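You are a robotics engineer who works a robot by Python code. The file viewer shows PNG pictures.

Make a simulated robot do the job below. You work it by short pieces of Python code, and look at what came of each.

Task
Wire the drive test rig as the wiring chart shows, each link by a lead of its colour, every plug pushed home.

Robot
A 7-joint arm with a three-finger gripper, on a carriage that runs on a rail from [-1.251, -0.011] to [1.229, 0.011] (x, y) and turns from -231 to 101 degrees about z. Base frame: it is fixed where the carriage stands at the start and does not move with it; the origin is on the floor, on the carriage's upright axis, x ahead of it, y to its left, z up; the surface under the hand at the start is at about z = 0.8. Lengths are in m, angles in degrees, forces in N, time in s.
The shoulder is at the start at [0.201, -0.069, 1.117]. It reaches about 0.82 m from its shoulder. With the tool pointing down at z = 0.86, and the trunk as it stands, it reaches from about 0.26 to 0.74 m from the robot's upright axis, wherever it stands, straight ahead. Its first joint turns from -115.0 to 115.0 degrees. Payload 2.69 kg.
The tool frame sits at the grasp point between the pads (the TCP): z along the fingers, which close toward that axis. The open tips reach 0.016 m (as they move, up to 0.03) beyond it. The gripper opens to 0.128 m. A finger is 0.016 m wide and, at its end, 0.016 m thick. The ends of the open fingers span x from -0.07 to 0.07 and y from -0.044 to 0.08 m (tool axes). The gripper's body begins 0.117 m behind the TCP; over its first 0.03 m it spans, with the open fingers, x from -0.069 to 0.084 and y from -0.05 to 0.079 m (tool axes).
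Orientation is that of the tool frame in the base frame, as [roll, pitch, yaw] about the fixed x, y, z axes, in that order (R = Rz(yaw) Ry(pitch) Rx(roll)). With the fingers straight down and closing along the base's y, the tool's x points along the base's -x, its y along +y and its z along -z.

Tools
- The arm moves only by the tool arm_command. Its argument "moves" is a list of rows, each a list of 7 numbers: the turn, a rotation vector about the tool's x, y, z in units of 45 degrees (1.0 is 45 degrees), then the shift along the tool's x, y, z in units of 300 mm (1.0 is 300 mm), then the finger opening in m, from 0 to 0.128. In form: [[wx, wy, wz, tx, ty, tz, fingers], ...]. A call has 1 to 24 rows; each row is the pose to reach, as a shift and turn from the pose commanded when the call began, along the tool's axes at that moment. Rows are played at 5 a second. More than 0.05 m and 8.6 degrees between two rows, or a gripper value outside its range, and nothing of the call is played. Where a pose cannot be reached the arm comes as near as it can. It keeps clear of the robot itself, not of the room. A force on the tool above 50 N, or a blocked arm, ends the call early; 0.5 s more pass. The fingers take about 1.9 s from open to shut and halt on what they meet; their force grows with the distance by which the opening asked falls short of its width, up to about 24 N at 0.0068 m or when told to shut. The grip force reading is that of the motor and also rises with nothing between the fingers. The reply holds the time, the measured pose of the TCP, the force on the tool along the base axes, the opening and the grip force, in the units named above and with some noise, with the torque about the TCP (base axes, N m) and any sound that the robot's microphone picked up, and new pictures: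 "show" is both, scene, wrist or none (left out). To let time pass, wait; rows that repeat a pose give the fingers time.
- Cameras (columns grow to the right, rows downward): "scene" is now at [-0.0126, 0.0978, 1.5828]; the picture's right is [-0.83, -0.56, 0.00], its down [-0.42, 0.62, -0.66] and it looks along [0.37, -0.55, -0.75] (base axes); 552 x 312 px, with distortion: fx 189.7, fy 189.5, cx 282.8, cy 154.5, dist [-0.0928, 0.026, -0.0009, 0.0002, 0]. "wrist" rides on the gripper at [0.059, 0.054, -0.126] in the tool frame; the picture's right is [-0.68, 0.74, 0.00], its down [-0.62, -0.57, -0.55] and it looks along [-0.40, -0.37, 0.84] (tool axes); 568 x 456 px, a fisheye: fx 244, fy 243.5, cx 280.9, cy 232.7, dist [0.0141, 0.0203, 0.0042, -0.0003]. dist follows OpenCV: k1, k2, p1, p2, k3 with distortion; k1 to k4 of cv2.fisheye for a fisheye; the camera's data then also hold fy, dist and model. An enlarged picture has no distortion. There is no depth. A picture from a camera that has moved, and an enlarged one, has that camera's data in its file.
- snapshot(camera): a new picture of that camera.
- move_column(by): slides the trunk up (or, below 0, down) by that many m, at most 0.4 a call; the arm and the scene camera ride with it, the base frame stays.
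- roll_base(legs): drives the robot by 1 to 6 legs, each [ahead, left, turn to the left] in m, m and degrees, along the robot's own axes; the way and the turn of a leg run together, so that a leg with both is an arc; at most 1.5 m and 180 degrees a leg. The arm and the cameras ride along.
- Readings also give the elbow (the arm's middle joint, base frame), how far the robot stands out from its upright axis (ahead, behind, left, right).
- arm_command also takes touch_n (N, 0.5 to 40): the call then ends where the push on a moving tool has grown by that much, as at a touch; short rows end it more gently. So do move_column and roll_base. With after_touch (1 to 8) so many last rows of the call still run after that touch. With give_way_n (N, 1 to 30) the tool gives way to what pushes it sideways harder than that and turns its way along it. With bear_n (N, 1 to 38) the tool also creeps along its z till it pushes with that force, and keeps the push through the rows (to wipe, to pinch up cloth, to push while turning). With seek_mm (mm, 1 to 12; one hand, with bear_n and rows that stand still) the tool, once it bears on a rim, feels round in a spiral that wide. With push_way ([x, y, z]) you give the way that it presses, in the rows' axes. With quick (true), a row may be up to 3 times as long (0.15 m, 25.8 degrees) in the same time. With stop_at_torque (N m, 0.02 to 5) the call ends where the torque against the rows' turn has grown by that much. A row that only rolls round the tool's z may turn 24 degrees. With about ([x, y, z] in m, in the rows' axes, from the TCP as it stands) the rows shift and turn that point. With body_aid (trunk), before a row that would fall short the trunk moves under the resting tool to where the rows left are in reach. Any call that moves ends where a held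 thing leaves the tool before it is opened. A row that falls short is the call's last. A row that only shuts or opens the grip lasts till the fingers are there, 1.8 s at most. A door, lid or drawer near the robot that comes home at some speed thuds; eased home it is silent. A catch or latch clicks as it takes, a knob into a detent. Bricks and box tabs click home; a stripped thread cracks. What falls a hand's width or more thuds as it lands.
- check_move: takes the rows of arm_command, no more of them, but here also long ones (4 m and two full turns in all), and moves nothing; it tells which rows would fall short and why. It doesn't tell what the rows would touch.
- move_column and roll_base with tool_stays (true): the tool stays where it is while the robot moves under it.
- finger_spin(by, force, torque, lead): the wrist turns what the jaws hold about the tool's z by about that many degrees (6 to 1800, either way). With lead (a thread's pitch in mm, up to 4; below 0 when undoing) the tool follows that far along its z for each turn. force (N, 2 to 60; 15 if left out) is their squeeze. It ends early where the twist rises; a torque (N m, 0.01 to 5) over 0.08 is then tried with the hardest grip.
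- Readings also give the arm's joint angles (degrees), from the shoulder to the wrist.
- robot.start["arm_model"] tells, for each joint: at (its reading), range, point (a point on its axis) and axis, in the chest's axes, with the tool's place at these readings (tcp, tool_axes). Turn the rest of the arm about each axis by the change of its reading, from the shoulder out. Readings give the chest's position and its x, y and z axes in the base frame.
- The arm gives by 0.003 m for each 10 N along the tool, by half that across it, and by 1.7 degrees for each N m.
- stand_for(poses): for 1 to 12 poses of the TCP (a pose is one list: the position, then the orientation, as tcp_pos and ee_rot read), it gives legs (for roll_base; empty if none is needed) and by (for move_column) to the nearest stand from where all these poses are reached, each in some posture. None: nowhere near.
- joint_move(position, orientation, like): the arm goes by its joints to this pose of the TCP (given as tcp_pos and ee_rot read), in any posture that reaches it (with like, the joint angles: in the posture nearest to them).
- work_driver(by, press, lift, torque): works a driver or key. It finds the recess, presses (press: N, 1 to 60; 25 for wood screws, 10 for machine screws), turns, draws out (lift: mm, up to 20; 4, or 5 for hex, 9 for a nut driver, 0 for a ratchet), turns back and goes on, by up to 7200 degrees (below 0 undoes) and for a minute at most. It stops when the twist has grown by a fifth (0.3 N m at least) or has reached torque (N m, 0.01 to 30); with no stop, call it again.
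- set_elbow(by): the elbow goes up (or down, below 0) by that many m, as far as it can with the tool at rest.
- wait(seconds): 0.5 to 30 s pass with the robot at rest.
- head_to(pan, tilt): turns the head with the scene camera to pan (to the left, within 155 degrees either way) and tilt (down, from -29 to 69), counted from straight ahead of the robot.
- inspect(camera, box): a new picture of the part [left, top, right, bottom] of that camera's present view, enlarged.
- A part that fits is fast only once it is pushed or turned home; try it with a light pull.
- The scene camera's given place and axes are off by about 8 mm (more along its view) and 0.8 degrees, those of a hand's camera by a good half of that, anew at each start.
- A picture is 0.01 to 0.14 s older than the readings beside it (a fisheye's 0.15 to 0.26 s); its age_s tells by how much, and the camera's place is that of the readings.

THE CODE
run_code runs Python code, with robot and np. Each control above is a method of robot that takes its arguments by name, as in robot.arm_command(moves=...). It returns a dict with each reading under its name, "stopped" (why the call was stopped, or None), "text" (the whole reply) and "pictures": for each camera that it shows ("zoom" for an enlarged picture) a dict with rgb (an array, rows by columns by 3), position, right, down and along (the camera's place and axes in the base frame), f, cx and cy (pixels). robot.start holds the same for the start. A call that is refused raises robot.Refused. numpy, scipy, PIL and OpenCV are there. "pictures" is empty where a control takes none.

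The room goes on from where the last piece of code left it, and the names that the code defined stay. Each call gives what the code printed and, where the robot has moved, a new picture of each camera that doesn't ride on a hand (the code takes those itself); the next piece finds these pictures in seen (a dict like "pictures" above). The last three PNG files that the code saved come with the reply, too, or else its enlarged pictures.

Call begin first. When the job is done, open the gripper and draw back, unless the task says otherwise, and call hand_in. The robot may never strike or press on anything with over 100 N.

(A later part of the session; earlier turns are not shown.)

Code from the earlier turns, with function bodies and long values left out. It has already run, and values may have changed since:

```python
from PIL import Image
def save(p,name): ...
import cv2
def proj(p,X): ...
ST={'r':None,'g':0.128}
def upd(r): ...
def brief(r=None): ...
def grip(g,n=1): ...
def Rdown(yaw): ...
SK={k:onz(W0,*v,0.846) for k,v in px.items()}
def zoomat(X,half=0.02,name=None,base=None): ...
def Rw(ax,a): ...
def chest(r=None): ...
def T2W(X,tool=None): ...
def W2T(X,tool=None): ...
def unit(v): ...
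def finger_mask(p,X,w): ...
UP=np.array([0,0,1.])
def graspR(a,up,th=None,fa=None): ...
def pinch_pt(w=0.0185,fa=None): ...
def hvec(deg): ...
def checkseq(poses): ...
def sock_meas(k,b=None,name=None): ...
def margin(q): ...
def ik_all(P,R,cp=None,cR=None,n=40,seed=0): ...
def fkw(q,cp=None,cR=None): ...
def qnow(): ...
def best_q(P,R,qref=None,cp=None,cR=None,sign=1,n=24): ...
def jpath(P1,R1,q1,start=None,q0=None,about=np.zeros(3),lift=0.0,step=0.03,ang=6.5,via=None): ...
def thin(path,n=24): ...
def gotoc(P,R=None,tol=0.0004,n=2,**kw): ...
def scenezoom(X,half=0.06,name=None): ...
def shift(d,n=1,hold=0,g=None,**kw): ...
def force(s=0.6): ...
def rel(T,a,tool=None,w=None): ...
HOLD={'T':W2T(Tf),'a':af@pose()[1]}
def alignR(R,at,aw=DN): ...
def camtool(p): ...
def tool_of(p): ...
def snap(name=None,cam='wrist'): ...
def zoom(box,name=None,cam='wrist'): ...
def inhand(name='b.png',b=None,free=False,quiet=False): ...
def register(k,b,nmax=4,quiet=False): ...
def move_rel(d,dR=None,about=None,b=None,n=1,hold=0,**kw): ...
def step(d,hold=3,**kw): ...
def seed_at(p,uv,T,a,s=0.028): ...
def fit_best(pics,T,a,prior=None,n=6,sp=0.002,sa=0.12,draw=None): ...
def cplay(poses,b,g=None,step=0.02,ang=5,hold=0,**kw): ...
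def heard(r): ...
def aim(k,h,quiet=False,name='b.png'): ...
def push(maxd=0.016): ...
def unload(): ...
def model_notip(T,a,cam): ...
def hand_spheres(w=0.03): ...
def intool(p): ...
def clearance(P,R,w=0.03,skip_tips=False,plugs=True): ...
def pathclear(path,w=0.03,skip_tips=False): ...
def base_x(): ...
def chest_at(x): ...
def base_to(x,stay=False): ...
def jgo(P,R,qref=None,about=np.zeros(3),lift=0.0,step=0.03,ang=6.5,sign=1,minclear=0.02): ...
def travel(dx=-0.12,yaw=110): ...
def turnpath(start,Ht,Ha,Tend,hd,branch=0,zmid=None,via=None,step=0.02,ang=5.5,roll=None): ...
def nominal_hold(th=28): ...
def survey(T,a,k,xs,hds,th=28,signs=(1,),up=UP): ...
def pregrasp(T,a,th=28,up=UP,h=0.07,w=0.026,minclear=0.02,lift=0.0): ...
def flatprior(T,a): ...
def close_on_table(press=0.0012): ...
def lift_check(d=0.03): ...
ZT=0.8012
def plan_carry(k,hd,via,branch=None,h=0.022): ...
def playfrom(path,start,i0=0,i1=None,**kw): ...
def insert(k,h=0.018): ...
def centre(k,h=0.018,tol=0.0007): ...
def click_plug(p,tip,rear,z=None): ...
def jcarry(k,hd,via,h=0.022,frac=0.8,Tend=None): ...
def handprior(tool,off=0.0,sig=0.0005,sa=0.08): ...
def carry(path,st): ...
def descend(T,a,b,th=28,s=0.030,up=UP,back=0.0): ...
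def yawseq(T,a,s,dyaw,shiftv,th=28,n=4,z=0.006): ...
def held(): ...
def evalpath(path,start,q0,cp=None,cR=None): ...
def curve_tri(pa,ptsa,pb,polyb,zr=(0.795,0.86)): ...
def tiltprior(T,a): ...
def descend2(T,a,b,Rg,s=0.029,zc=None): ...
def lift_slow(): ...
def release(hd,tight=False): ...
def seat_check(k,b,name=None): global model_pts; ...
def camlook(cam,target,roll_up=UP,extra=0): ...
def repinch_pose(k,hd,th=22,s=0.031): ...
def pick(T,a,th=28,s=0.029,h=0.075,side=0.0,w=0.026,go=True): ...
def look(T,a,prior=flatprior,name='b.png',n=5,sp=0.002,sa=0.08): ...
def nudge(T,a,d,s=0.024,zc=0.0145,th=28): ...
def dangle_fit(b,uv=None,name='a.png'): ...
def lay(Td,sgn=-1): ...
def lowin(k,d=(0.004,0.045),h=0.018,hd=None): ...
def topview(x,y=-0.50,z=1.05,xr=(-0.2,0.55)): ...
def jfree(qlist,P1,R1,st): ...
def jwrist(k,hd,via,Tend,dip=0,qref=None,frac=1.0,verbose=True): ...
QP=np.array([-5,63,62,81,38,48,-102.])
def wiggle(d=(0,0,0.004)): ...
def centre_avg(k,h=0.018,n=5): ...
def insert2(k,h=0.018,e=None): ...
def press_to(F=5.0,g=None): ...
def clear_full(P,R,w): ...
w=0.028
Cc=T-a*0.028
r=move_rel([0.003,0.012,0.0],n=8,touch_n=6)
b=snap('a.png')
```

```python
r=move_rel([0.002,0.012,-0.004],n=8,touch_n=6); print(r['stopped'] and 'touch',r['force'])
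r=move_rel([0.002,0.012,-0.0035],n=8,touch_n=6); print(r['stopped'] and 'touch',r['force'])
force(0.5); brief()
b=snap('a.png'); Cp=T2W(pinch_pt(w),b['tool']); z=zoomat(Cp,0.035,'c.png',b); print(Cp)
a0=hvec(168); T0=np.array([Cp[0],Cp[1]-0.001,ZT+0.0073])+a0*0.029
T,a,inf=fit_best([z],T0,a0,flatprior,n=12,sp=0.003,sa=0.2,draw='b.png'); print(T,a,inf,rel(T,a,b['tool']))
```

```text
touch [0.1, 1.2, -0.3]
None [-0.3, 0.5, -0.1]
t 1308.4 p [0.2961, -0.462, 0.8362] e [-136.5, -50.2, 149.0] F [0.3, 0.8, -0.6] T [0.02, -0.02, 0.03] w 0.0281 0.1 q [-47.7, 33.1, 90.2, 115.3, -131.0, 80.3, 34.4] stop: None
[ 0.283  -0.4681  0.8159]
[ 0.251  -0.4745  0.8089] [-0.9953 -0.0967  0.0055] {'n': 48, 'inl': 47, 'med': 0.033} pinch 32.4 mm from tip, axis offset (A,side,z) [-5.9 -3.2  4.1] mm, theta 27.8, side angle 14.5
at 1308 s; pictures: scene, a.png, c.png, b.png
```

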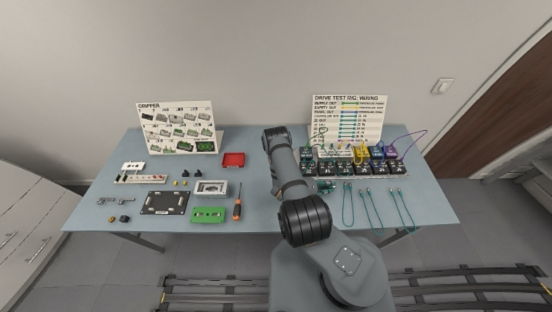

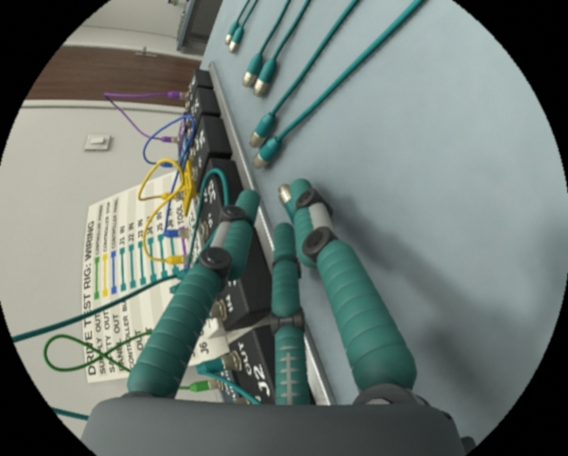

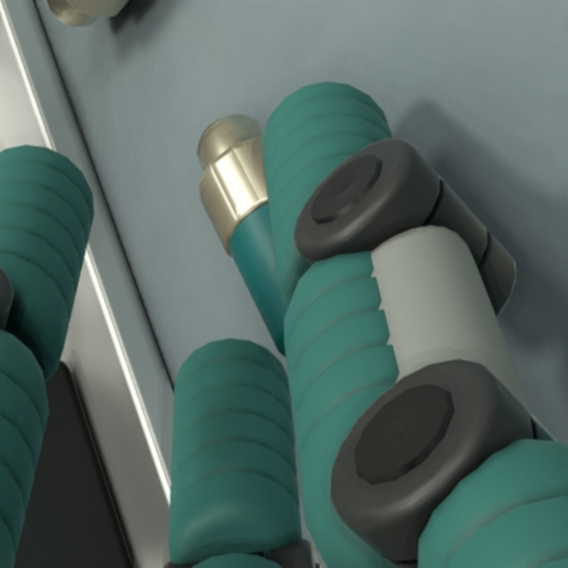

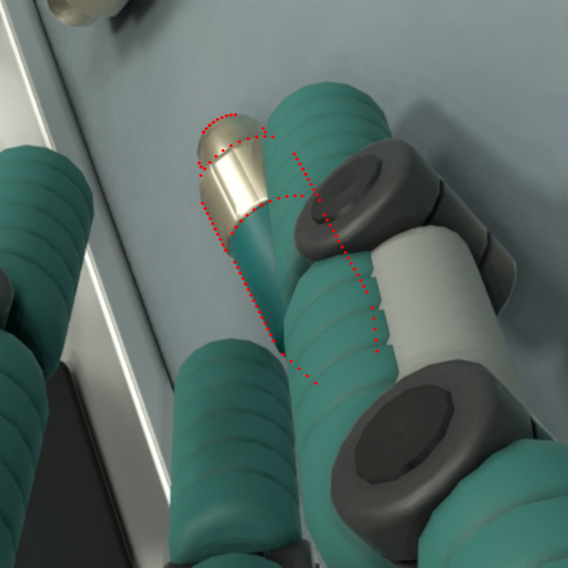

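```python
aa=hvec(-172); Rg=graspR(aa,UP,28); Cc=T-unit([a[0],a[1],0])*0.029+np.array([0,0.0025,0]); Cc[2]=0.8155; Pg=Cc-Rg@pinch_pt(w)
print(clearance(Pg-UP*0.005,Rg,w,True))
r=cplay([(Pg,Rg)],b,step=0.004,ang=2,touch_n=5); force(0.5)
r=move_rel([0,0,-0.008],n=7,touch_n=3.5); print(r['stopped'] and 'touch'); force(0.5)
b=snap(); z=zoomat(T-a*0.022,0.03,None,b)
T2,a2,inf=fit_best([z],T,a,tiltprior,n=5,sp=0.001,sa=0.06,draw='a.png')
print(ST['r']['force'],rel(T2,a2,b['tool']),inf,'pinch z',round(T2W(pinch_pt(w),b['tool'])[2],4))
HOLD['T']=W2T(T2,b['tool']); HOLD['a']=a2@b['tool'][1]
if T2W(pinch_pt(w),b['tool'])[2]<0.8125:
    close_on_table(0.002); b=lift_slow()
```

```text
(np.float64(0.019819996168546596), 'table')
touch
[-0.7, 0.3, 0.8] pinch 28.4 mm from tip, axis offset (A,side,z) [-1.3 -2.   0.8] mm, theta 28.4, side angle 2.5 {'n': 54, 'inl': 49, 'med': 0.02} pinch z 0.8096
closed 0.0184 20.6 [1.4, -0.4, 4.4]
t 1318.8 p [0.2937, -0.4673, 0.8563] e [-136.9, -49.7, 137.2] F [-0.3, -0.1, -1.5] T [0.02, 0.0, -0.01] w 0.0184 20.7 q [-46.7, 32.5, 83.8, 108.6, -111.5, 72.4, 23.9] stop: None
pinch 27.8 mm from tip, axis offset (A,side,z) [ 0.2 -0.1 -0.1] mm, theta 25.9, side angle 5.3 {'n': 45, 'inl': 38, 'med': 0.068}
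at 1319 s; pictures: scene, a.png, b.png
```

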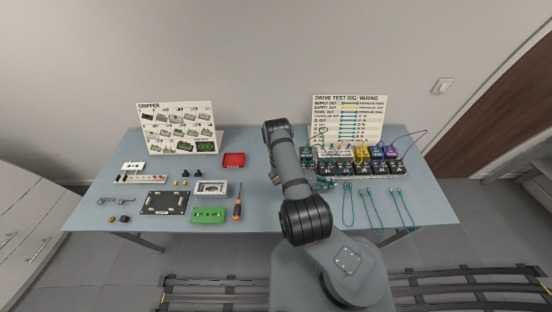

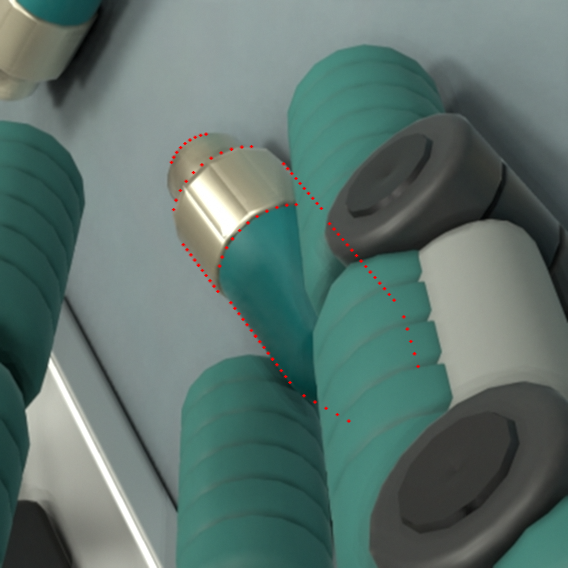

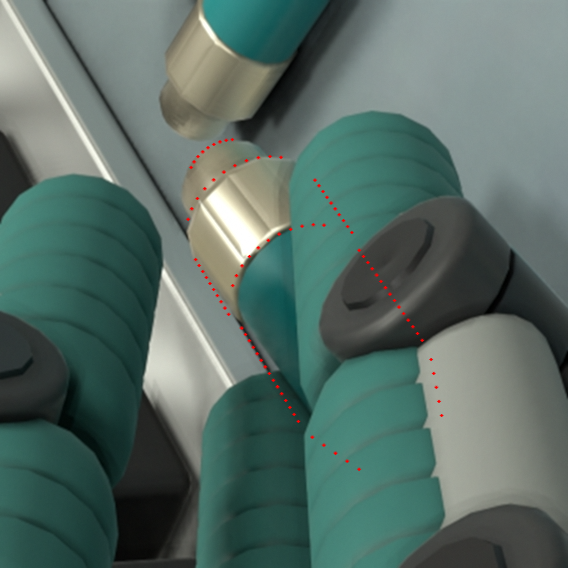

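```python
move_rel([0,0.02,0.04],n=4); force(0.5); T,a,inf=inhand('b.png'); brief()
base_to(0.50,stay=True); brief()
b=snap(); st=b['tool']; print(T2W(HOLD['T'],st))
for hd in (-70,-55):
    for via in ([[0.23,-0.43,0.91]],[[0.2,-0.42,0.90],[0.215,-0.43,0.92]]):
        m,path=jwrist('J3IN',hd,via,[0.215,-0.53,0.915],dip=0,qref=QP)
```

```text
pinch 28.5 mm from tip, axis offset (A,side,z) [-1.2  0.2  0.7] mm, theta 29.9, side angle 1.5 {'n': 45, 'inl': 38, 'med': 0.082}
t 1320.5 p [0.2936, -0.4479, 0.8961] e [-136.9, -49.9, 137.3] F [-0.4, -0.1, 0.7] T [0.03, -0.03, -0.01] w 0.0184 20.7 q [-48.3, 33.9, 76.0, 119.9, -113.2, 72.5, 27.9] stop: None
base [0.4967, 0.0058, -91.3] None
t 1324.3 p [0.2928, -0.4461, 0.8969] e [-136.9, -49.8, 137.1] F [-0.3, 0.1, -0.9] T [-0.01, -0.01, 0.02] w 0.0184 21.0 q [-33.6, 43.2, 79.1, 124.1, -142.4, 84.5, 28.8] stop: None
[ 0.2473 -0.4513  0.8774]
hd -70 dip 0 margin 29 n 26 clear (np.float64(0.065), 'rig', 3) [  -7.   70.   51.  102.   45.   43. -114.]
  plug axis [[-1.0, -0.1, 0.1], [-0.9, 0.4, 0.0], [-0.7, 0.6, -0.3], [-0.4, 0.6, -0.7], [-0.1, 0.3, -0.9], [-0.0, -0.0, -1.0]]
hd -70 dip 0 margin 29 n 26 clear (np.float64(0.057), 'rig', 4) [  -7.   70.   50.  102.   45.   43. -114.]
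  plug axis [[-1.0, -0.1, 0.1], [-0.9, 0.4, 0.0], [-0.7, 0.7, -0.3], [-0.4, 0.6, -0.7], [-0.1, 0.4, -0.9], [-0.0, -0.0, -1.0]]
hd -55 dip 0 margin 28 n 26 clear (np.float64(0.065), 'plugs', 6) [   1.   60.   53.   95.   32.   52. -118.]
  plug axis [[-1.0, -0.1, 0.1], [-0.9, 0.3, 0.0], [-0.8, 0.6, -0.3], [-0.5, 0.6, -0.7], [-0.2, 0.3, -0.9], [0.0, -0.0, -1.0]]
hd -55 dip 0 margin 29 n 26 clear (np.float64(0.055), 'rig', 4) [   2.   60.   53.   95.   32.   52. -118.]
  plug axis [[-1.0, -0.1, 0.1], [-0.9, 0.4, 0.1], [-0.7, 0.6, -0.3], [-0.5, 0.6, -0.6], [-0.2, 0.4, -0.9], [0.0, -0.0, -1.0]]
at 1324 s; pictures: scene, b.png
```

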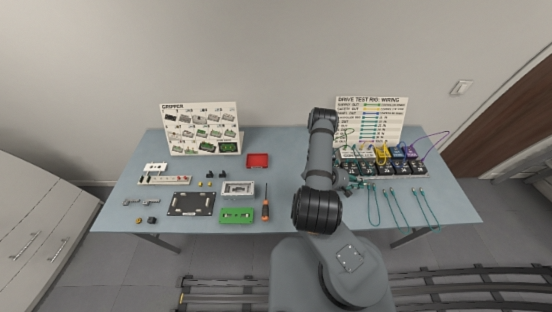

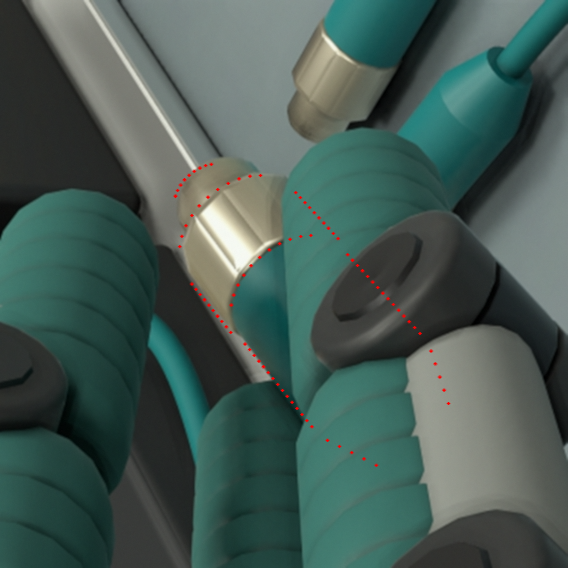

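```python
b=snap(); st=b['tool']
m,path=jwrist('J3IN',-70,[[0.23,-0.43,0.91]],[0.215,-0.53,0.915],dip=0,qref=QP)
if m>12 and carry(path,st):
    b=snap(); T,a,inf=inhand(None,b); 
    move_rel(SK['J3IN']+[0,0,0.05]-T,n=6,touch_n=5); force(0.5); brief()
    b=snap('a.png'); zoomat(SK['J3IN']+[0,0,0.015],0.06,'b.png',b); scenezoom([0.3,-0.55,0.87],0.2,'c.png')
```

```text
hd -70 dip 0 margin 29 n 26 clear (np.float64(0.065), 'rig', 3) [  -7.   70.   51.  102.   45.   43. -114.]
  plug axis [[-1.0, -0.1, 0.1], [-0.9, 0.4, 0.0], [-0.7, 0.6, -0.3], [-0.4, 0.6, -0.7], [-0.1, 0.3, -0.9], [-0.0, -0.0, -1.0]]
t 1331.3 p [0.2079, -0.5136, 0.9623] e [165.5, 26.5, 77.1] F [0.7, 0.1, -0.2] T [0.02, 0.0, 0.01] w 0.0184 20.9 q [-6.2, 69.0, 49.9, 102.6, 45.2, 42.3, -114.1] stop: None
pinch 28.8 mm from tip, axis offset (A,side,z) [-1.4 -0.1  0.8] mm, theta 29.9, side angle 3.0 {'n': 47, 'inl': 41, 'med': 0.016}
t 1334.7 p [0.2064, -0.5737, 0.9441] e [165.5, 26.5, 77.1] F [-0.1, 0.5, -1.1] T [-0.05, -0.01, -0.02] w 0.0184 21.1 q [-4.4, 59.4, 56.1, 93.0, 45.5, 40.8, -105.2] stop: None
at 1335 s; pictures: scene, a.png, b.png, c.png
```

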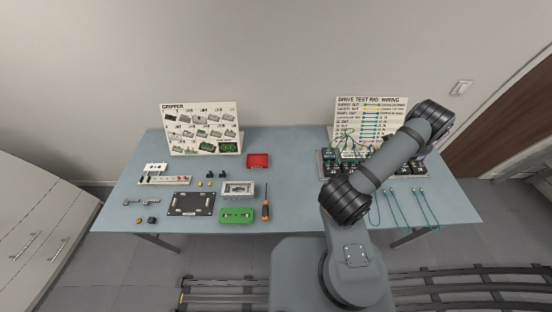

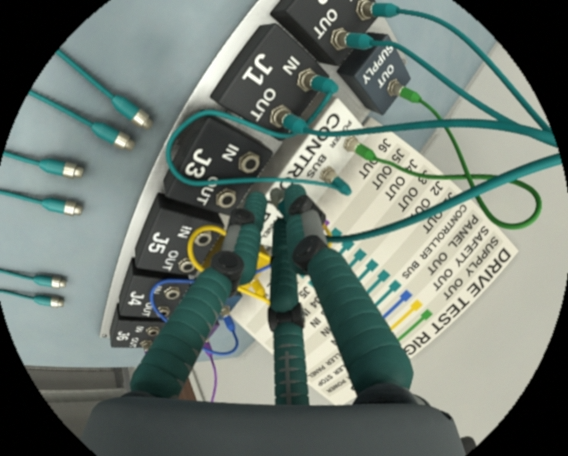

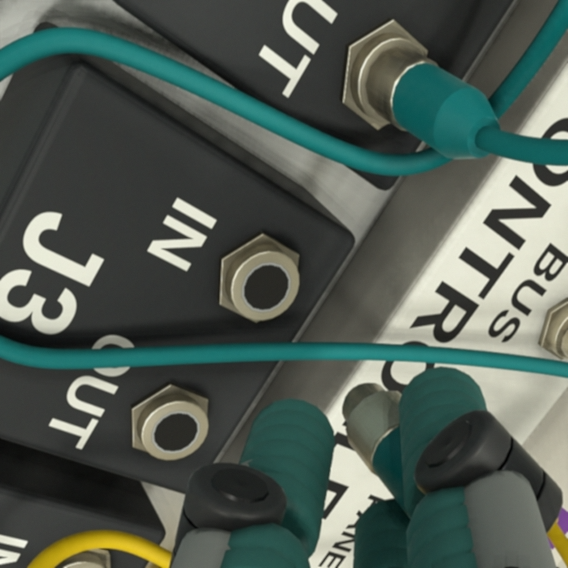

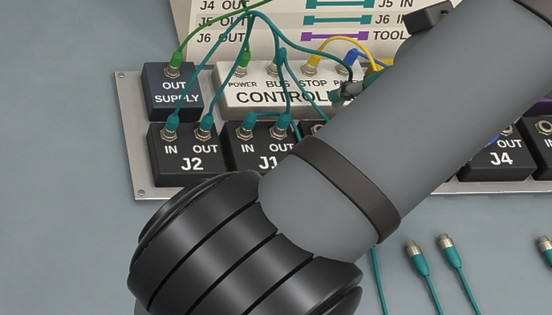

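```python
b=snap(); T,a,inf=inhand(None,b)
r=move_rel(SK['J3IN']+[0.002,0,0.018]-T,alignR(np.eye(3),a),HOLD['T'],n=8,touch_n=4); force(0.5); brief()
b=snap('a.png'); zoomat(SK['J3IN']+[0,0,0.015],0.04,'b.png',b)
```

```text
pinch 28.3 mm from tip, axis offset (A,side,z) [-1.1  0.2  0.6] mm, theta 30.0, side angle 2.4 {'n': 48, 'inl': 45, 'med': 0.028}
t 1337.3 p [0.2122, -0.5766, 0.9081] e [166.0, 27.0, 77.3] F [0.1, -0.1, -0.5] T [0.01, 0.03, 0.0] w 0.0184 20.8 q [-7.3, 62.2, 62.0, 90.4, 51.3, 38.5, -110.7] stop: None
at 1337 s; pictures: scene, a.png, b.png
```

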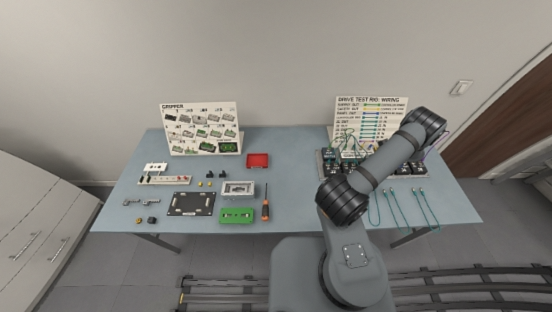

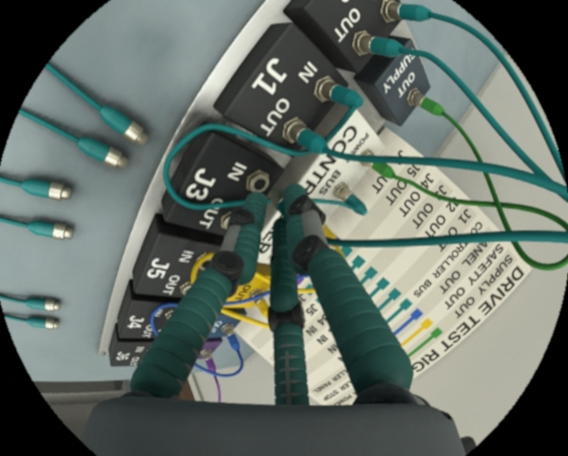

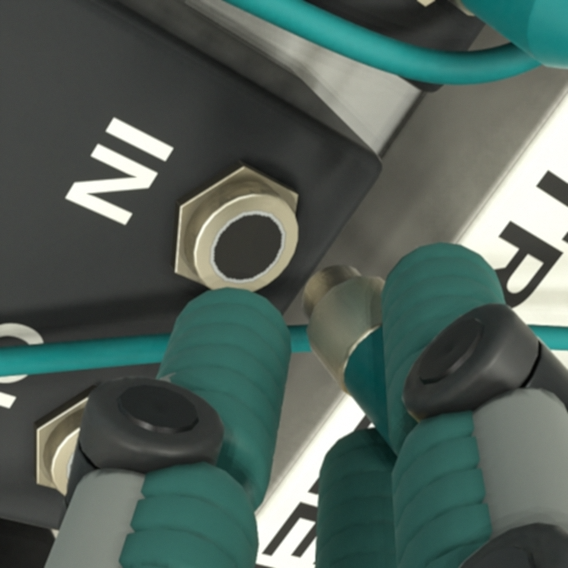

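```python
if insert2('J3IN'):
    release(-70); move_rel([0,0.03,0.05],n=3); b=snap('a.png'); seat_check('J3IN',b,'c.png')
```

```text
pinch 28.7 mm from tip, axis offset (A,side,z) [-1.4 -0.1  0.8] mm, theta 30.0, side angle 2.9 {'n': 44, 'inl': 43, 'med': 0.019}
reg ['J3IN'] d [-0.05 -0.07  0.07] res 0.0
tip error mm [ 4.35 -3.69 -1.66] tilt [0.6 0.2] {'n': 44, 'inl': 43, 'med': 0.019}
tip error mm [0.7  1.81 1.19] tilt [ 0.8 -0.1] {'n': 45, 'inl': 43, 'med': 0.014}
tip error mm [-0.38 -0.41  0.13] tilt [0.8 0. ] {'n': 46, 'inl': 44, 'med': 0.015}
touch stopped in row 8:  [0.5, -0.4, -0.3]
push [2.1, 0.7, 9.9] [-0.16, -0.19, 0.04] [] 
   10 [2.33, 0.61, 9.04] [-0.17, -0.09, 0.04] 0.0184 []
   12 [1.98, 2.38, 9.38] [-0.11, -0.18, 0.1] 0.0184 ['heard: snap']
   14 [2.71, 3.27, 13.85] [-0.2, -0.22, 0.09] 0.0184 []
unloaded [ 2.5 -0.9  0.5]
pull [1.15, 0.58, -4.62]
press again [3.0, 3.23, 7.25] []
unloaded [ 2.5 -0.1 -0.4]
t 1361.5 p [0.1882, -0.5221, 0.9546] e [165.6, 27.0, 77.2] F [0.3, 0.0, 0.6] T [0.01, -0.01, -0.01] w 0.0341 0.1 q [-4.4, 67.3, 53.1, 97.0, 42.9, 44.0, -112.3] stop: None
J3IN depth mm [ 0.8  0.5 -5.3] tilt [ 0.1 -2. ] {'n': 71, 'inl': 60, 'med': 0.06}
at 1362 s; pictures: scene, b.png, a.png, c.png
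```

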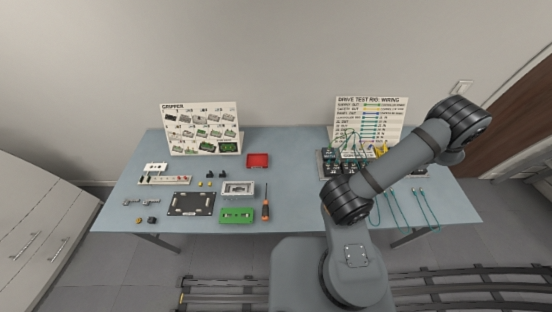

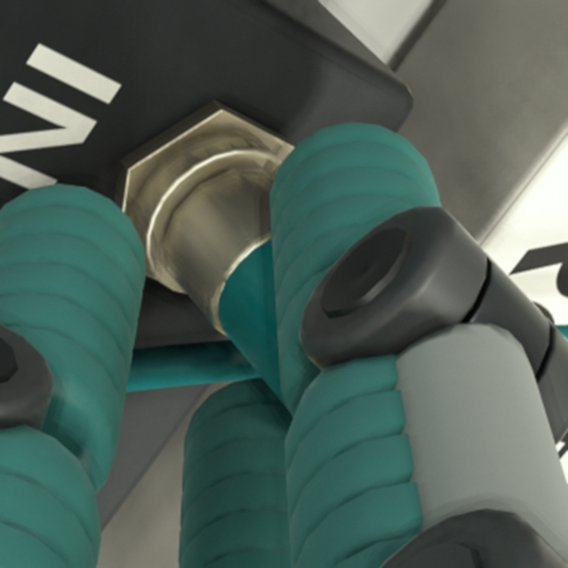

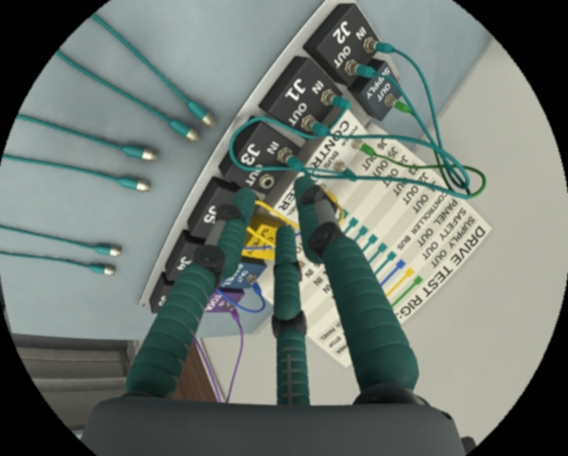

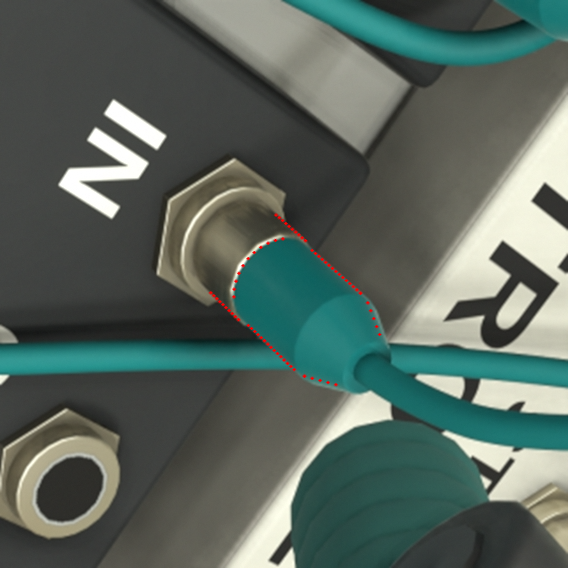

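```python
L={}
for nm,tip,rear in (('4a',(213,124),(189,101)),('4b',(198,138),(170,122)),('5a',(157,156),(122,149)),('5b',(149,187),(116,181))):
    T,a=click_plug(b,tip,rear); T,a,_=look(T,a,flatprior,name='abc'[len(L)%3]+'.png',n=5,sp=0.002); L[nm]=(T,a)
survey(L['4a'][0],unit([*L['4a'][1][:2],0]),'J3OUT',[-0.2,-0.15,-0.1],[-100,-120,-135])
```

```text
plug [ 0.1978 -0.4974  0.8099] [-0.2365 -0.9716  0.0075] {'n': 101, 'inl': 101, 'med': 0.036} moved [-1.  -1.   1.4]
plug [ 0.1728 -0.4907  0.8095] [-0.1228 -0.9924  0.0046] {'n': 100, 'inl': 99, 'med': 0.025} moved [-1.4 -1.1  1. ]
plug [ 0.1296 -0.4522  0.8092] [ 0.0843 -0.9964  0.0014] {'n': 103, 'inl': 101, 'med': 0.022} moved [-2.3 -0.8  0.7]
plug [ 0.0864 -0.4617  0.8089] [ 0.0608 -0.9981  0.0063] {'n': 103, 'inl': 101, 'med': 0.026} moved [-1.1 -2.4  0.4]
-0.2 1 [-34. -54.  84.  82. -94.  78.  -8.] 65 [(-100, 0, -176, 33, [-54.0, 49.0, 119.0]), (-120, -1, -196, 35, [-52.0, 68.0, 121.0]), (-135, -1, -211, 34, [-53.0, 82.0, 121.0])]
-0.15 1 [-22. -69.  82.  88. -93.  76.  -2.] 59 [(-100, 0, -176, 30, [-57.0, 43.0, 125.0]), (-120, -1, -196, 29, [-53.0, 63.0, 125.0]), (-135, -1, -211, 29, [-52.0, 77.0, 126.0])]
-0.1 1 [-15. -77.  80.  98. -96.  73.   8.] 49 [(-100, 0, -176, 17, [-67.0, 35.0, 138.0]), (-120, -1, -196, 17, [-55.0, 53.0, 133.0]), (-135, -1, -211, 17, [-52.0, 68.0, 132.0])]
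at 1362 s; pictures: b.png, c.png, a.png
```

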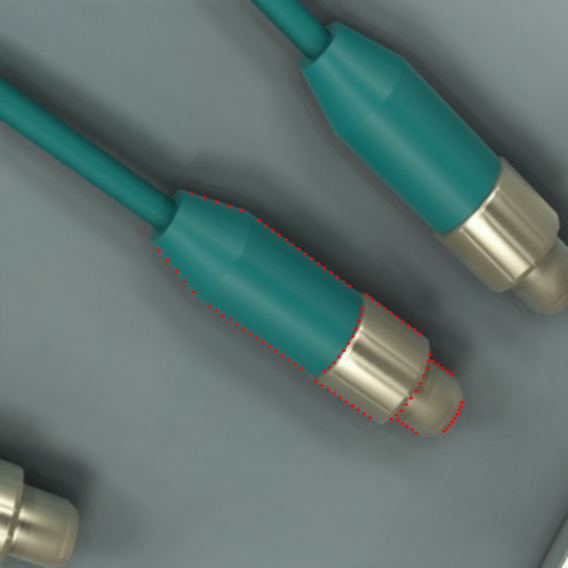

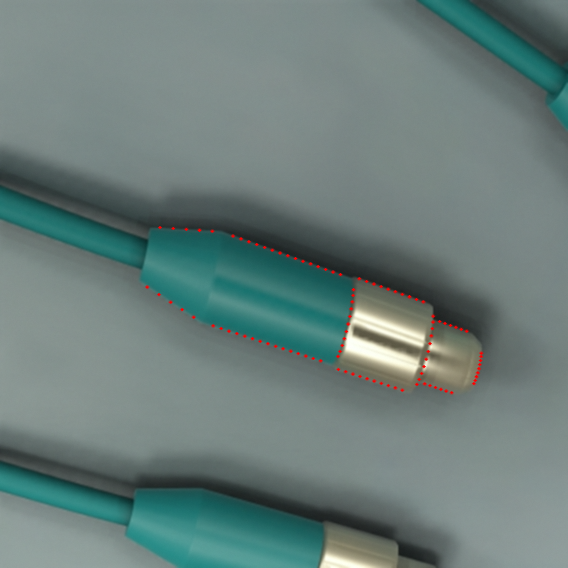

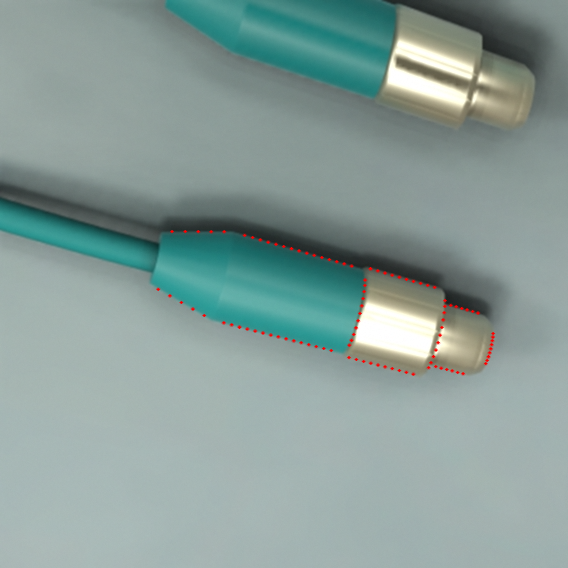

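```python
move_rel([0,0.04,0.04],n=3); grip(0.025)
jgo([base_x()-0.12,-0.43,1.06],Rw([1,0,0],10)@Rdown(110))
base_to(-0.18)
T,a=L['4a']; T=T.copy(); T[2]=ZT+0.0073; a=unit([a[0],a[1],0])
Rg=graspR(a,UP,28); Pg=T-a*0.03-Rg@pinch_pt(0.025)
jgo(Pg+UP*0.075,Rg,qref=np.array([-30,-58,84,82,-94,78,-8.])); force(0.6); brief()
b=snap('a.png'); zoomat([0.24,-0.592,0.86],0.045,'b.png',b); zoomat([0.36,-0.592,0.86],0.07,'c.png',b)
```

```text
jgo n 8 q [-22.  54.  23. 115. -23.  59. -63.] err 0.0 margin 32 clear (np.float64(0.175), 'plugs', 0) ymin -0.449
base [-0.1931, -0.0024, -90.4] None
jgo n 21 q [ -75.    3.   77.  102. -115.   73.    9.] err 0.0 margin 31 clear (np.float64(0.067), 'rig', 20) ymin -0.452
t 1375.7 p [0.208, -0.4533, 0.9012] e [-136.9, -50.0, -154.5] F [0.6, -0.3, 0.4] T [0.0, 0.01, -0.01] w 0.0248 0.0 q [-69.0, -5.3, 77.6, 101.1, -112.1, 72.9, 8.1] stop: None
at 1376 s; pictures: scene, a.png, b.png, c.png
```

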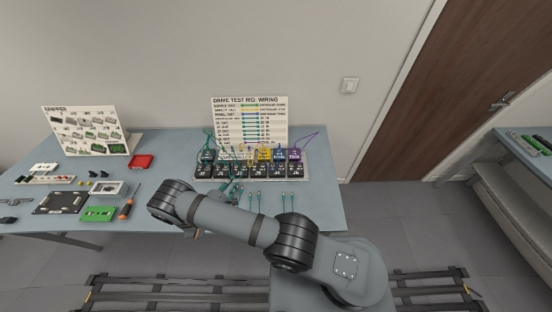

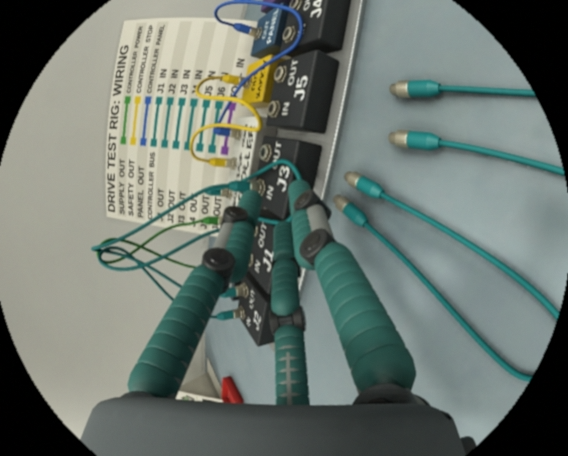

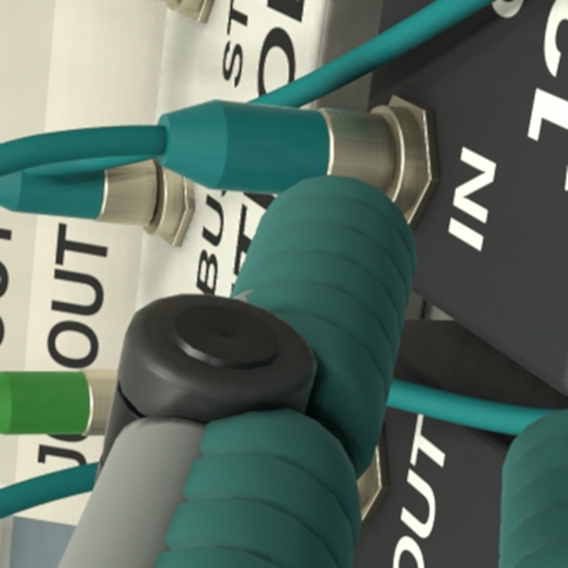

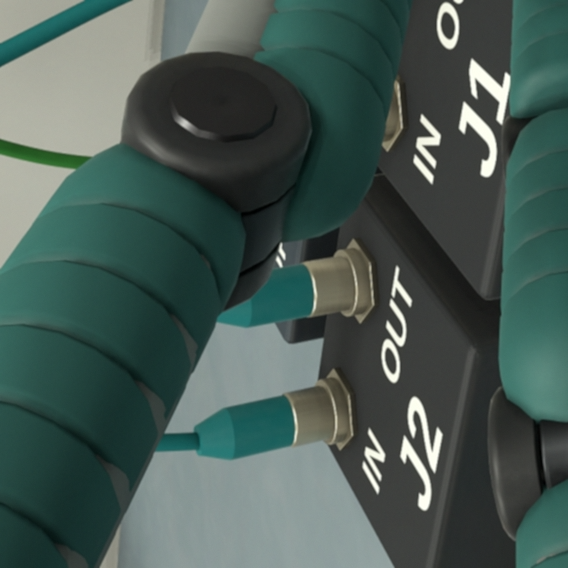

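```python
def sheet(keys,b,name,half=0.016,sz=280,cols=4):
    tiles=[]
    for k in keys:
        X=SK[k]+[0,0,0.006]; u,v=proj(b,X)[0]
        if not(15<u<553 and 15<v<441): continue
        z=zoomat(X,half,None,b); c=proj(z,X)[0]; up=proj(z,X+[0,0,0.01])[0]-c; sc=np.linalg.norm(proj(z,X+np.cross(unit(X-z['position']),UP)/np.linalg.norm(np.cross(unit(X-z['position']),UP))*0.01)[0]-c)/10
        ang=np.degrees(np.arctan2(up[1],up[0]))+90
        M=cv2.getRotationMatrix2D((float(c[0]),float(c[1])),ang,sz/(2*half*1e3)/sc); M[:,2]+=np.array([sz/2,sz/2])-c
        im=cv2.warpAffine(z['rgb'],M,(sz,sz),flags=cv2.INTER_CUBIC)
        el=np.degrees(np.arcsin(unit(z['position']-X)[2]))
        cv2.putText(im,'%s el%d'%(k,el),(4,16),0,0.55,(255,0,0),2); tiles.append(im)
    while len(tiles)%cols: tiles.append(np.zeros((sz,sz,3),np.uint8))
    Image.fromarray(np.vstack([np.hstack(tiles[i:i+cols]) for i in range(0,len(tiles),cols)])).save(name)
sheet(['CBUS','CSTOP','CPANEL','SAFETY','PANEL','J3IN','J2OUT','J2IN'],b,'a.png')
```

```text
at 1376 s; pictures: a.png
```

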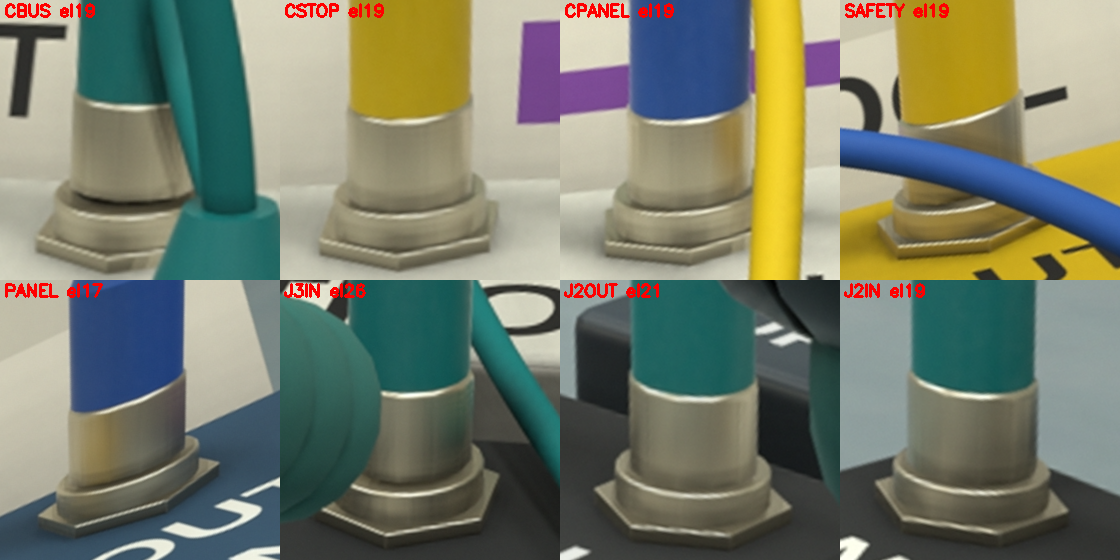

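```python
b=pick(T,a,th=28,s=0.029,side=0.003,w=0.025,go=False)
if b is not None: save(b,'a.png')
```

```text
plug [ 0.1992 -0.4988  0.8087] [-0.2377 -0.9713  0.0096] {'n': 95, 'inl': 94, 'med': 0.026} moved [ 1.4 -1.4  0.2]
touch: stopped in row 12: [-1.1, -0.3, 0.3] pinch 28.9 mm from tip, axis offset (A,side,z) [-2.3  2.4  1.2] mm, theta 28.9, side angle 0.2 {'n': 45, 'inl': 43, 'med': 0.02} pinch z 0.8102
closed 0.0184 19.9 [-0.7, 1.4, 5.7]
t 1388.1 p [0.2133, -0.4557, 0.8563] e [-136.7, -49.8, -154.3] F [0.6, 0.3, -0.8] T [0.0, -0.01, 0.01] w 0.0184 19.6 q [-67.9, -6.7, 86.5, 91.6, -111.9, 72.9, 7.6] stop: None
pinch 28.7 mm from tip, axis offset (A,side,z) [-1.6 -0.   0.9] mm, theta 28.9, side angle -1.9 {'n': 44, 'inl': 43, 'med': 0.01}
at 1388 s; pictures: scene, b.png, a.png
```

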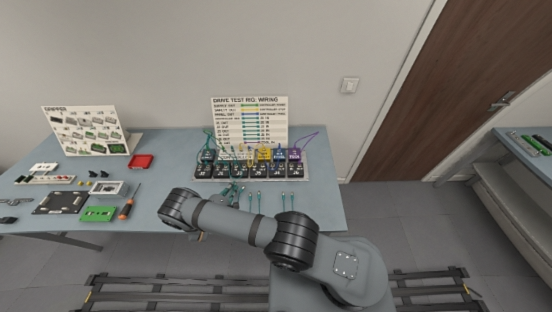

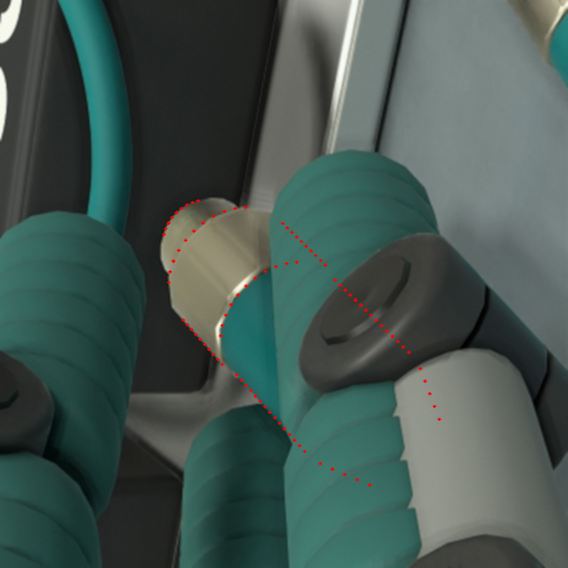

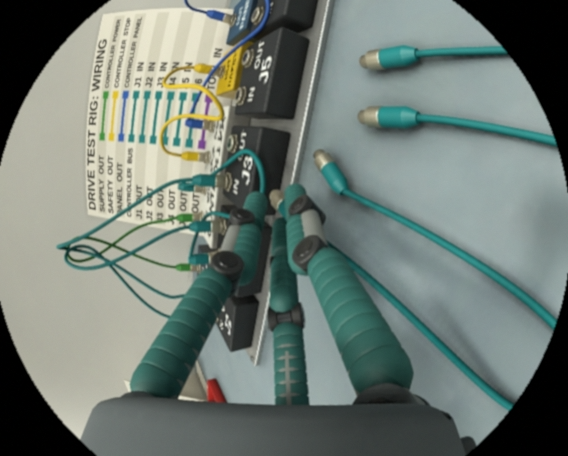

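```python
b=snap(); st=b['tool']
path,ro=turnpath(st,HOLD['T'],HOLD['a'],[0.20,-0.47,0.91],-110,0,via=[[0.22,-0.47,0.89],[0.25,-0.44,0.91]])
if ro>0: path,ro=turnpath(st,HOLD['T'],HOLD['a'],[0.20,-0.47,0.91],-110,-1,via=[[0.22,-0.47,0.89],[0.25,-0.44,0.91]])
m,qs=evalpath(path,st,qnow()); print(ro,m,pathclear(path,0.019),np.round(qs[-1]))
if m>12 and carry(path,st):
    b=snap('a.png'); T,a,inf=inhand('b.png',b); scenezoom([0.25,-0.45,0.83],0.22,'c.png')
```

```text
-188.38851431068545 -99 (np.float64(0.034), 'table', 0) [-34. -37.  50. 104. -65.  43. 156.]
at 1388 s; pictures: none, as the robot has not moved
```

```python
print(np.round(np.array(qs)[::4]))
QM=np.array([-2,-65,45,90,-54,52,122.])
for hd in (-105,-120):
    m,path=jwrist('J3OUT',hd,[[0.21,-0.48,0.89],[0.23,-0.46,0.91]],[0.18,-0.50,0.91],qref=QM)
    m,path=jcarry('J3OUT',hd,[[0.21,-0.48,0.89],[0.23,-0.46,0.91]],Tend=[0.18,-0.50,0.91],frac=0.9)
```

```text
[[ -67.   -7.   85.   95. -114.   71.   13.]
 [ -63.  -11.   78.  107. -123.   67.   34.]
 [ -59.  -14.   74.  117. -134.   66.   55.]
 [ -55.  -18.   71.  124. -144.   68.   73.]
 [ -51.  -21.   69.  130. -153.   72.   89.]
 [ -49.  -23.   68.  134. -160.   77.  103.]
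 [ -45.  -28.   68.  137. -164.   80.  116.]
 [ -41.  -35.   67.  138. -164.   82.  130.]
 [ -41.  -36.   67.  138. -164.   83.  142.]
 [ -43.  -35.   66.  138. -162.   82.  154.]
 [ -46.  -33.   64.  138. -158.   79.  166.]
 [ -50.  -28.   62.  136. -153.   74.  172.]
 [ -25.  -65.   59.  120. -123.   58.  172.]
 [ -25.  -64.   57.  115. -110.   53.  172.]
 [ -29.  -58.   55.  112.  -99.   49.  171.]
 [ -32.  -52.   53.  109.  -88.   46.  169.]
 [ -35.  -43.   52.  105.  -74.   45.  162.]
 [ -36.  -36.   51.  102.  -63.   44.  155.]]
hd -105 dip 0 margin 7 n 34 clear (np.float64(0.035), 'table', 0) [-51.  -6.  46. 115. -84.  32. 165.]
  plug axis [[-0.2, -1.0, 0.0], [-0.5, -0.8, -0.2], [-0.6, -0.6, -0.5], [-0.5, -0.3, -0.8], [-0.3, -0.1, -0.9], [0.0, 0.0, -1.0]]
hd -105 margin 6 n 31 clear (np.float64(0.034), 'table', 0) [-56.   1.  46. 115. -86.  31. 166.]
  plug axis [[-0.3, -1.0, 0.0], [-0.6, -0.8, -0.2], [-0.7, -0.6, -0.4], [-0.6, -0.3, -0.7], [-0.3, -0.1, -0.9], [0.0, -0.0, -1.0]]
hd -120 dip 0 margin 18 n 35 clear (np.float64(0.034), 'table', 0) [-57.   1.  50. 103. -66.  41. 154.]
  plug axis [[-0.3, -1.0, 0.0], [-0.6, -0.8, -0.2], [-0.7, -0.6, -0.5], [-0.6, -0.3, -0.7], [-0.4, -0.1, -0.9], [-0.0, 0.0, -1.0]]
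hd -120 margin 20 n 34 clear (np.float64(0.034), 'table', 0) [-66.  13.  51. 102. -67.  40. 152.]
  plug axis [[-0.3, -1.0, 0.0], [-0.6, -0.8, -0.2], [-0.8, -0.5, -0.4], [-0.7, -0.2, -0.7], [-0.4, -0.0, -0.9], [-0.0, 0.0, -1.0]]
at 1388 s; pictures: none, as the robot has not moved
```

```python
b=snap(); st=b['tool']
m,path=jcarry('J3OUT',-122,[[0.21,-0.48,0.89],[0.23,-0.46,0.91]],Tend=[0.185,-0.50,0.91],frac=0.9)
if m>12 and carry(path,st):
    b=snap('a.png'); T,a,inf=inhand('b.png',b); scenezoom([0.25,-0.45,0.83],0.22,'c.png')
```

```text
hd -122 margin 23 n 34 clear (np.float64(0.034), 'table', 0) [-66.  13.  52.  99. -64.  43. 149.]
  plug axis [[-0.3, -1.0, 0.0], [-0.6, -0.8, -0.2], [-0.8, -0.5, -0.4], [-0.7, -0.2, -0.7], [-0.4, -0.0, -0.9], [0.0, 0.0, -1.0]]
t 1397.2 p [0.1923, -0.4852, 0.9566] e [162.8, 23.4, 23.7] F [-0.2, 0.2, 0.1] T [0.05, 0.01, -0.01] w 0.0184 19.1 q [-67.6, 15.4, 51.4, 99.3, -64.0, 42.2, 148.9] stop: None
pinch 28.4 mm from tip, axis offset (A,side,z) [-1.6 -0.   0.9] mm, theta 28.8, side angle -2.2 {'n': 44, 'inl': 42, 'med': 0.012}
at 1397 s; pictures: scene, a.png, b.png, c.png
```

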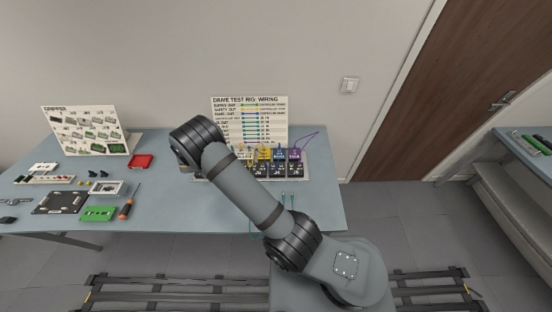

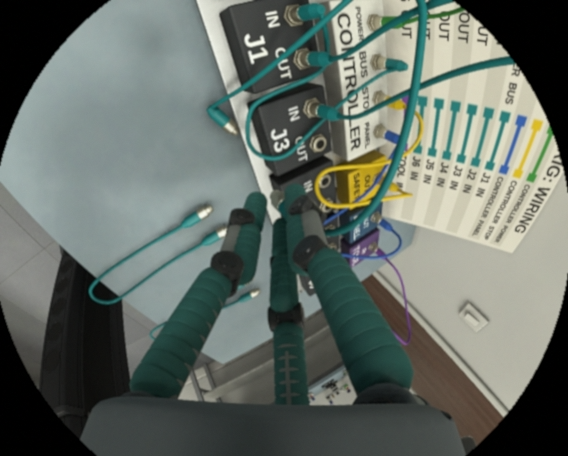

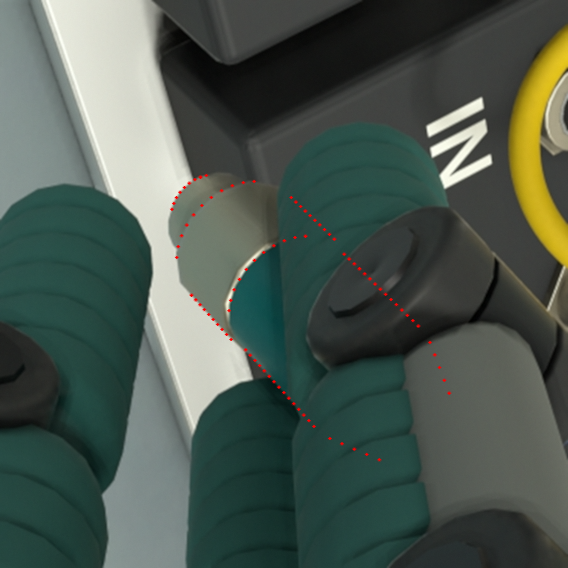

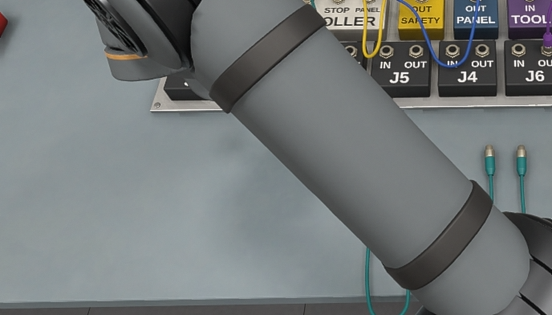

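```python
r=move_rel([0.02,0.07,0.05],n=6,touch_n=5); print(r['stopped'],r['force'])
r=move_rel([0.0,0.0,0.12],n=8,touch_n=5); print(r['stopped'],r['force'])
force(0.5); brief(); b=snap('a.png'); scenezoom([0.25,-0.5,0.95],0.25,'c.png')
```

```text
None [0.3, -0.4, -0.3]
None [-0.4, 1.0, -0.1]
t 1407.2 p [0.2125, -0.4141, 1.1244] e [162.8, 23.5, 23.8] F [0.1, 0.4, -1.1] T [0.03, -0.01, -0.02] w 0.0184 19.6 q [-71.2, 9.8, 26.5, 98.7, -53.2, 69.6, 123.0] stop: None
at 1408 s; pictures: scene, a.png, c.png
```

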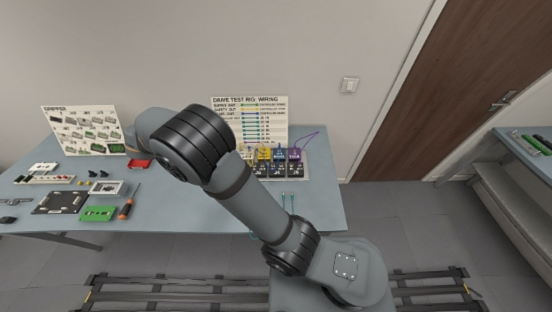

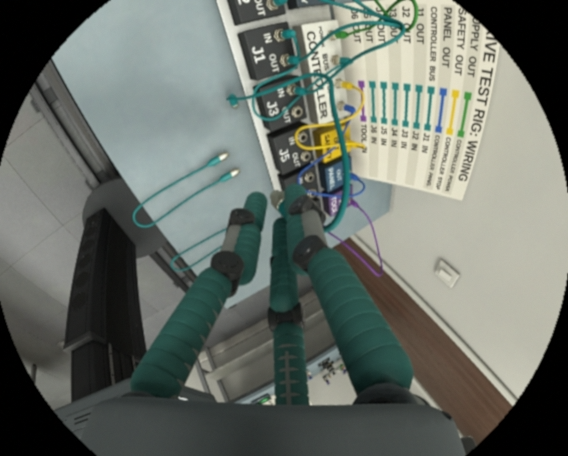

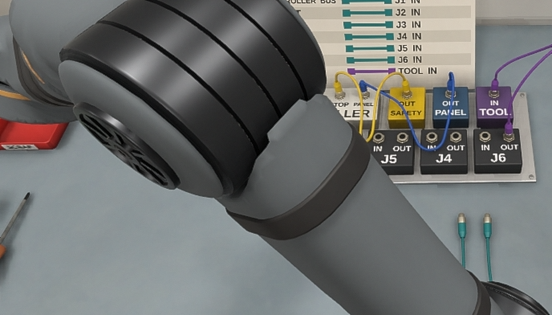

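```python
r=move_rel([0.0,0.0,0.17],n=12,touch_n=5); print(r['stopped'],r['force']); brief()
robot.wait(seconds=2); b=snap('b.png')
base_to(0.0); upd(robot.wait(seconds=4)); brief()
b=snap('c.png'); Td=dangle_fit(b)
```

```text
None [0.3, 0.1, -0.8]
t 1415.0 p [0.2144, -0.4172, 1.2959] e [162.8, 23.4, 23.9] F [0.3, 0.1, -0.8] T [0.02, -0.01, 0.0] w 0.0184 19.3 q [-68.7, 6.5, 22.1, 63.2, -67.1, 115.2, 83.6] stop: None
base [0.0027, -0.0028, -90.7] None
t 1424.3 p [0.412, -0.4134, 1.296] e [162.8, 23.5, 23.9] F [-0.7, 0.0, -0.6] T [-0.01, -0.02, 0.0] w 0.0184 19.4 q [-68.7, 6.5, 22.1, 63.3, -67.1, 115.3, 83.6] stop: None
dangling [ 0.4391 -0.4383  0.9257] [ 0.0189  0.0737 -0.9971] {'n': 79, 'inl': 75, 'med': 0.026} below TCP [ 0.028 -0.025 -0.371]
at 1425 s; pictures: scene, b.png, c.png, a.png
```

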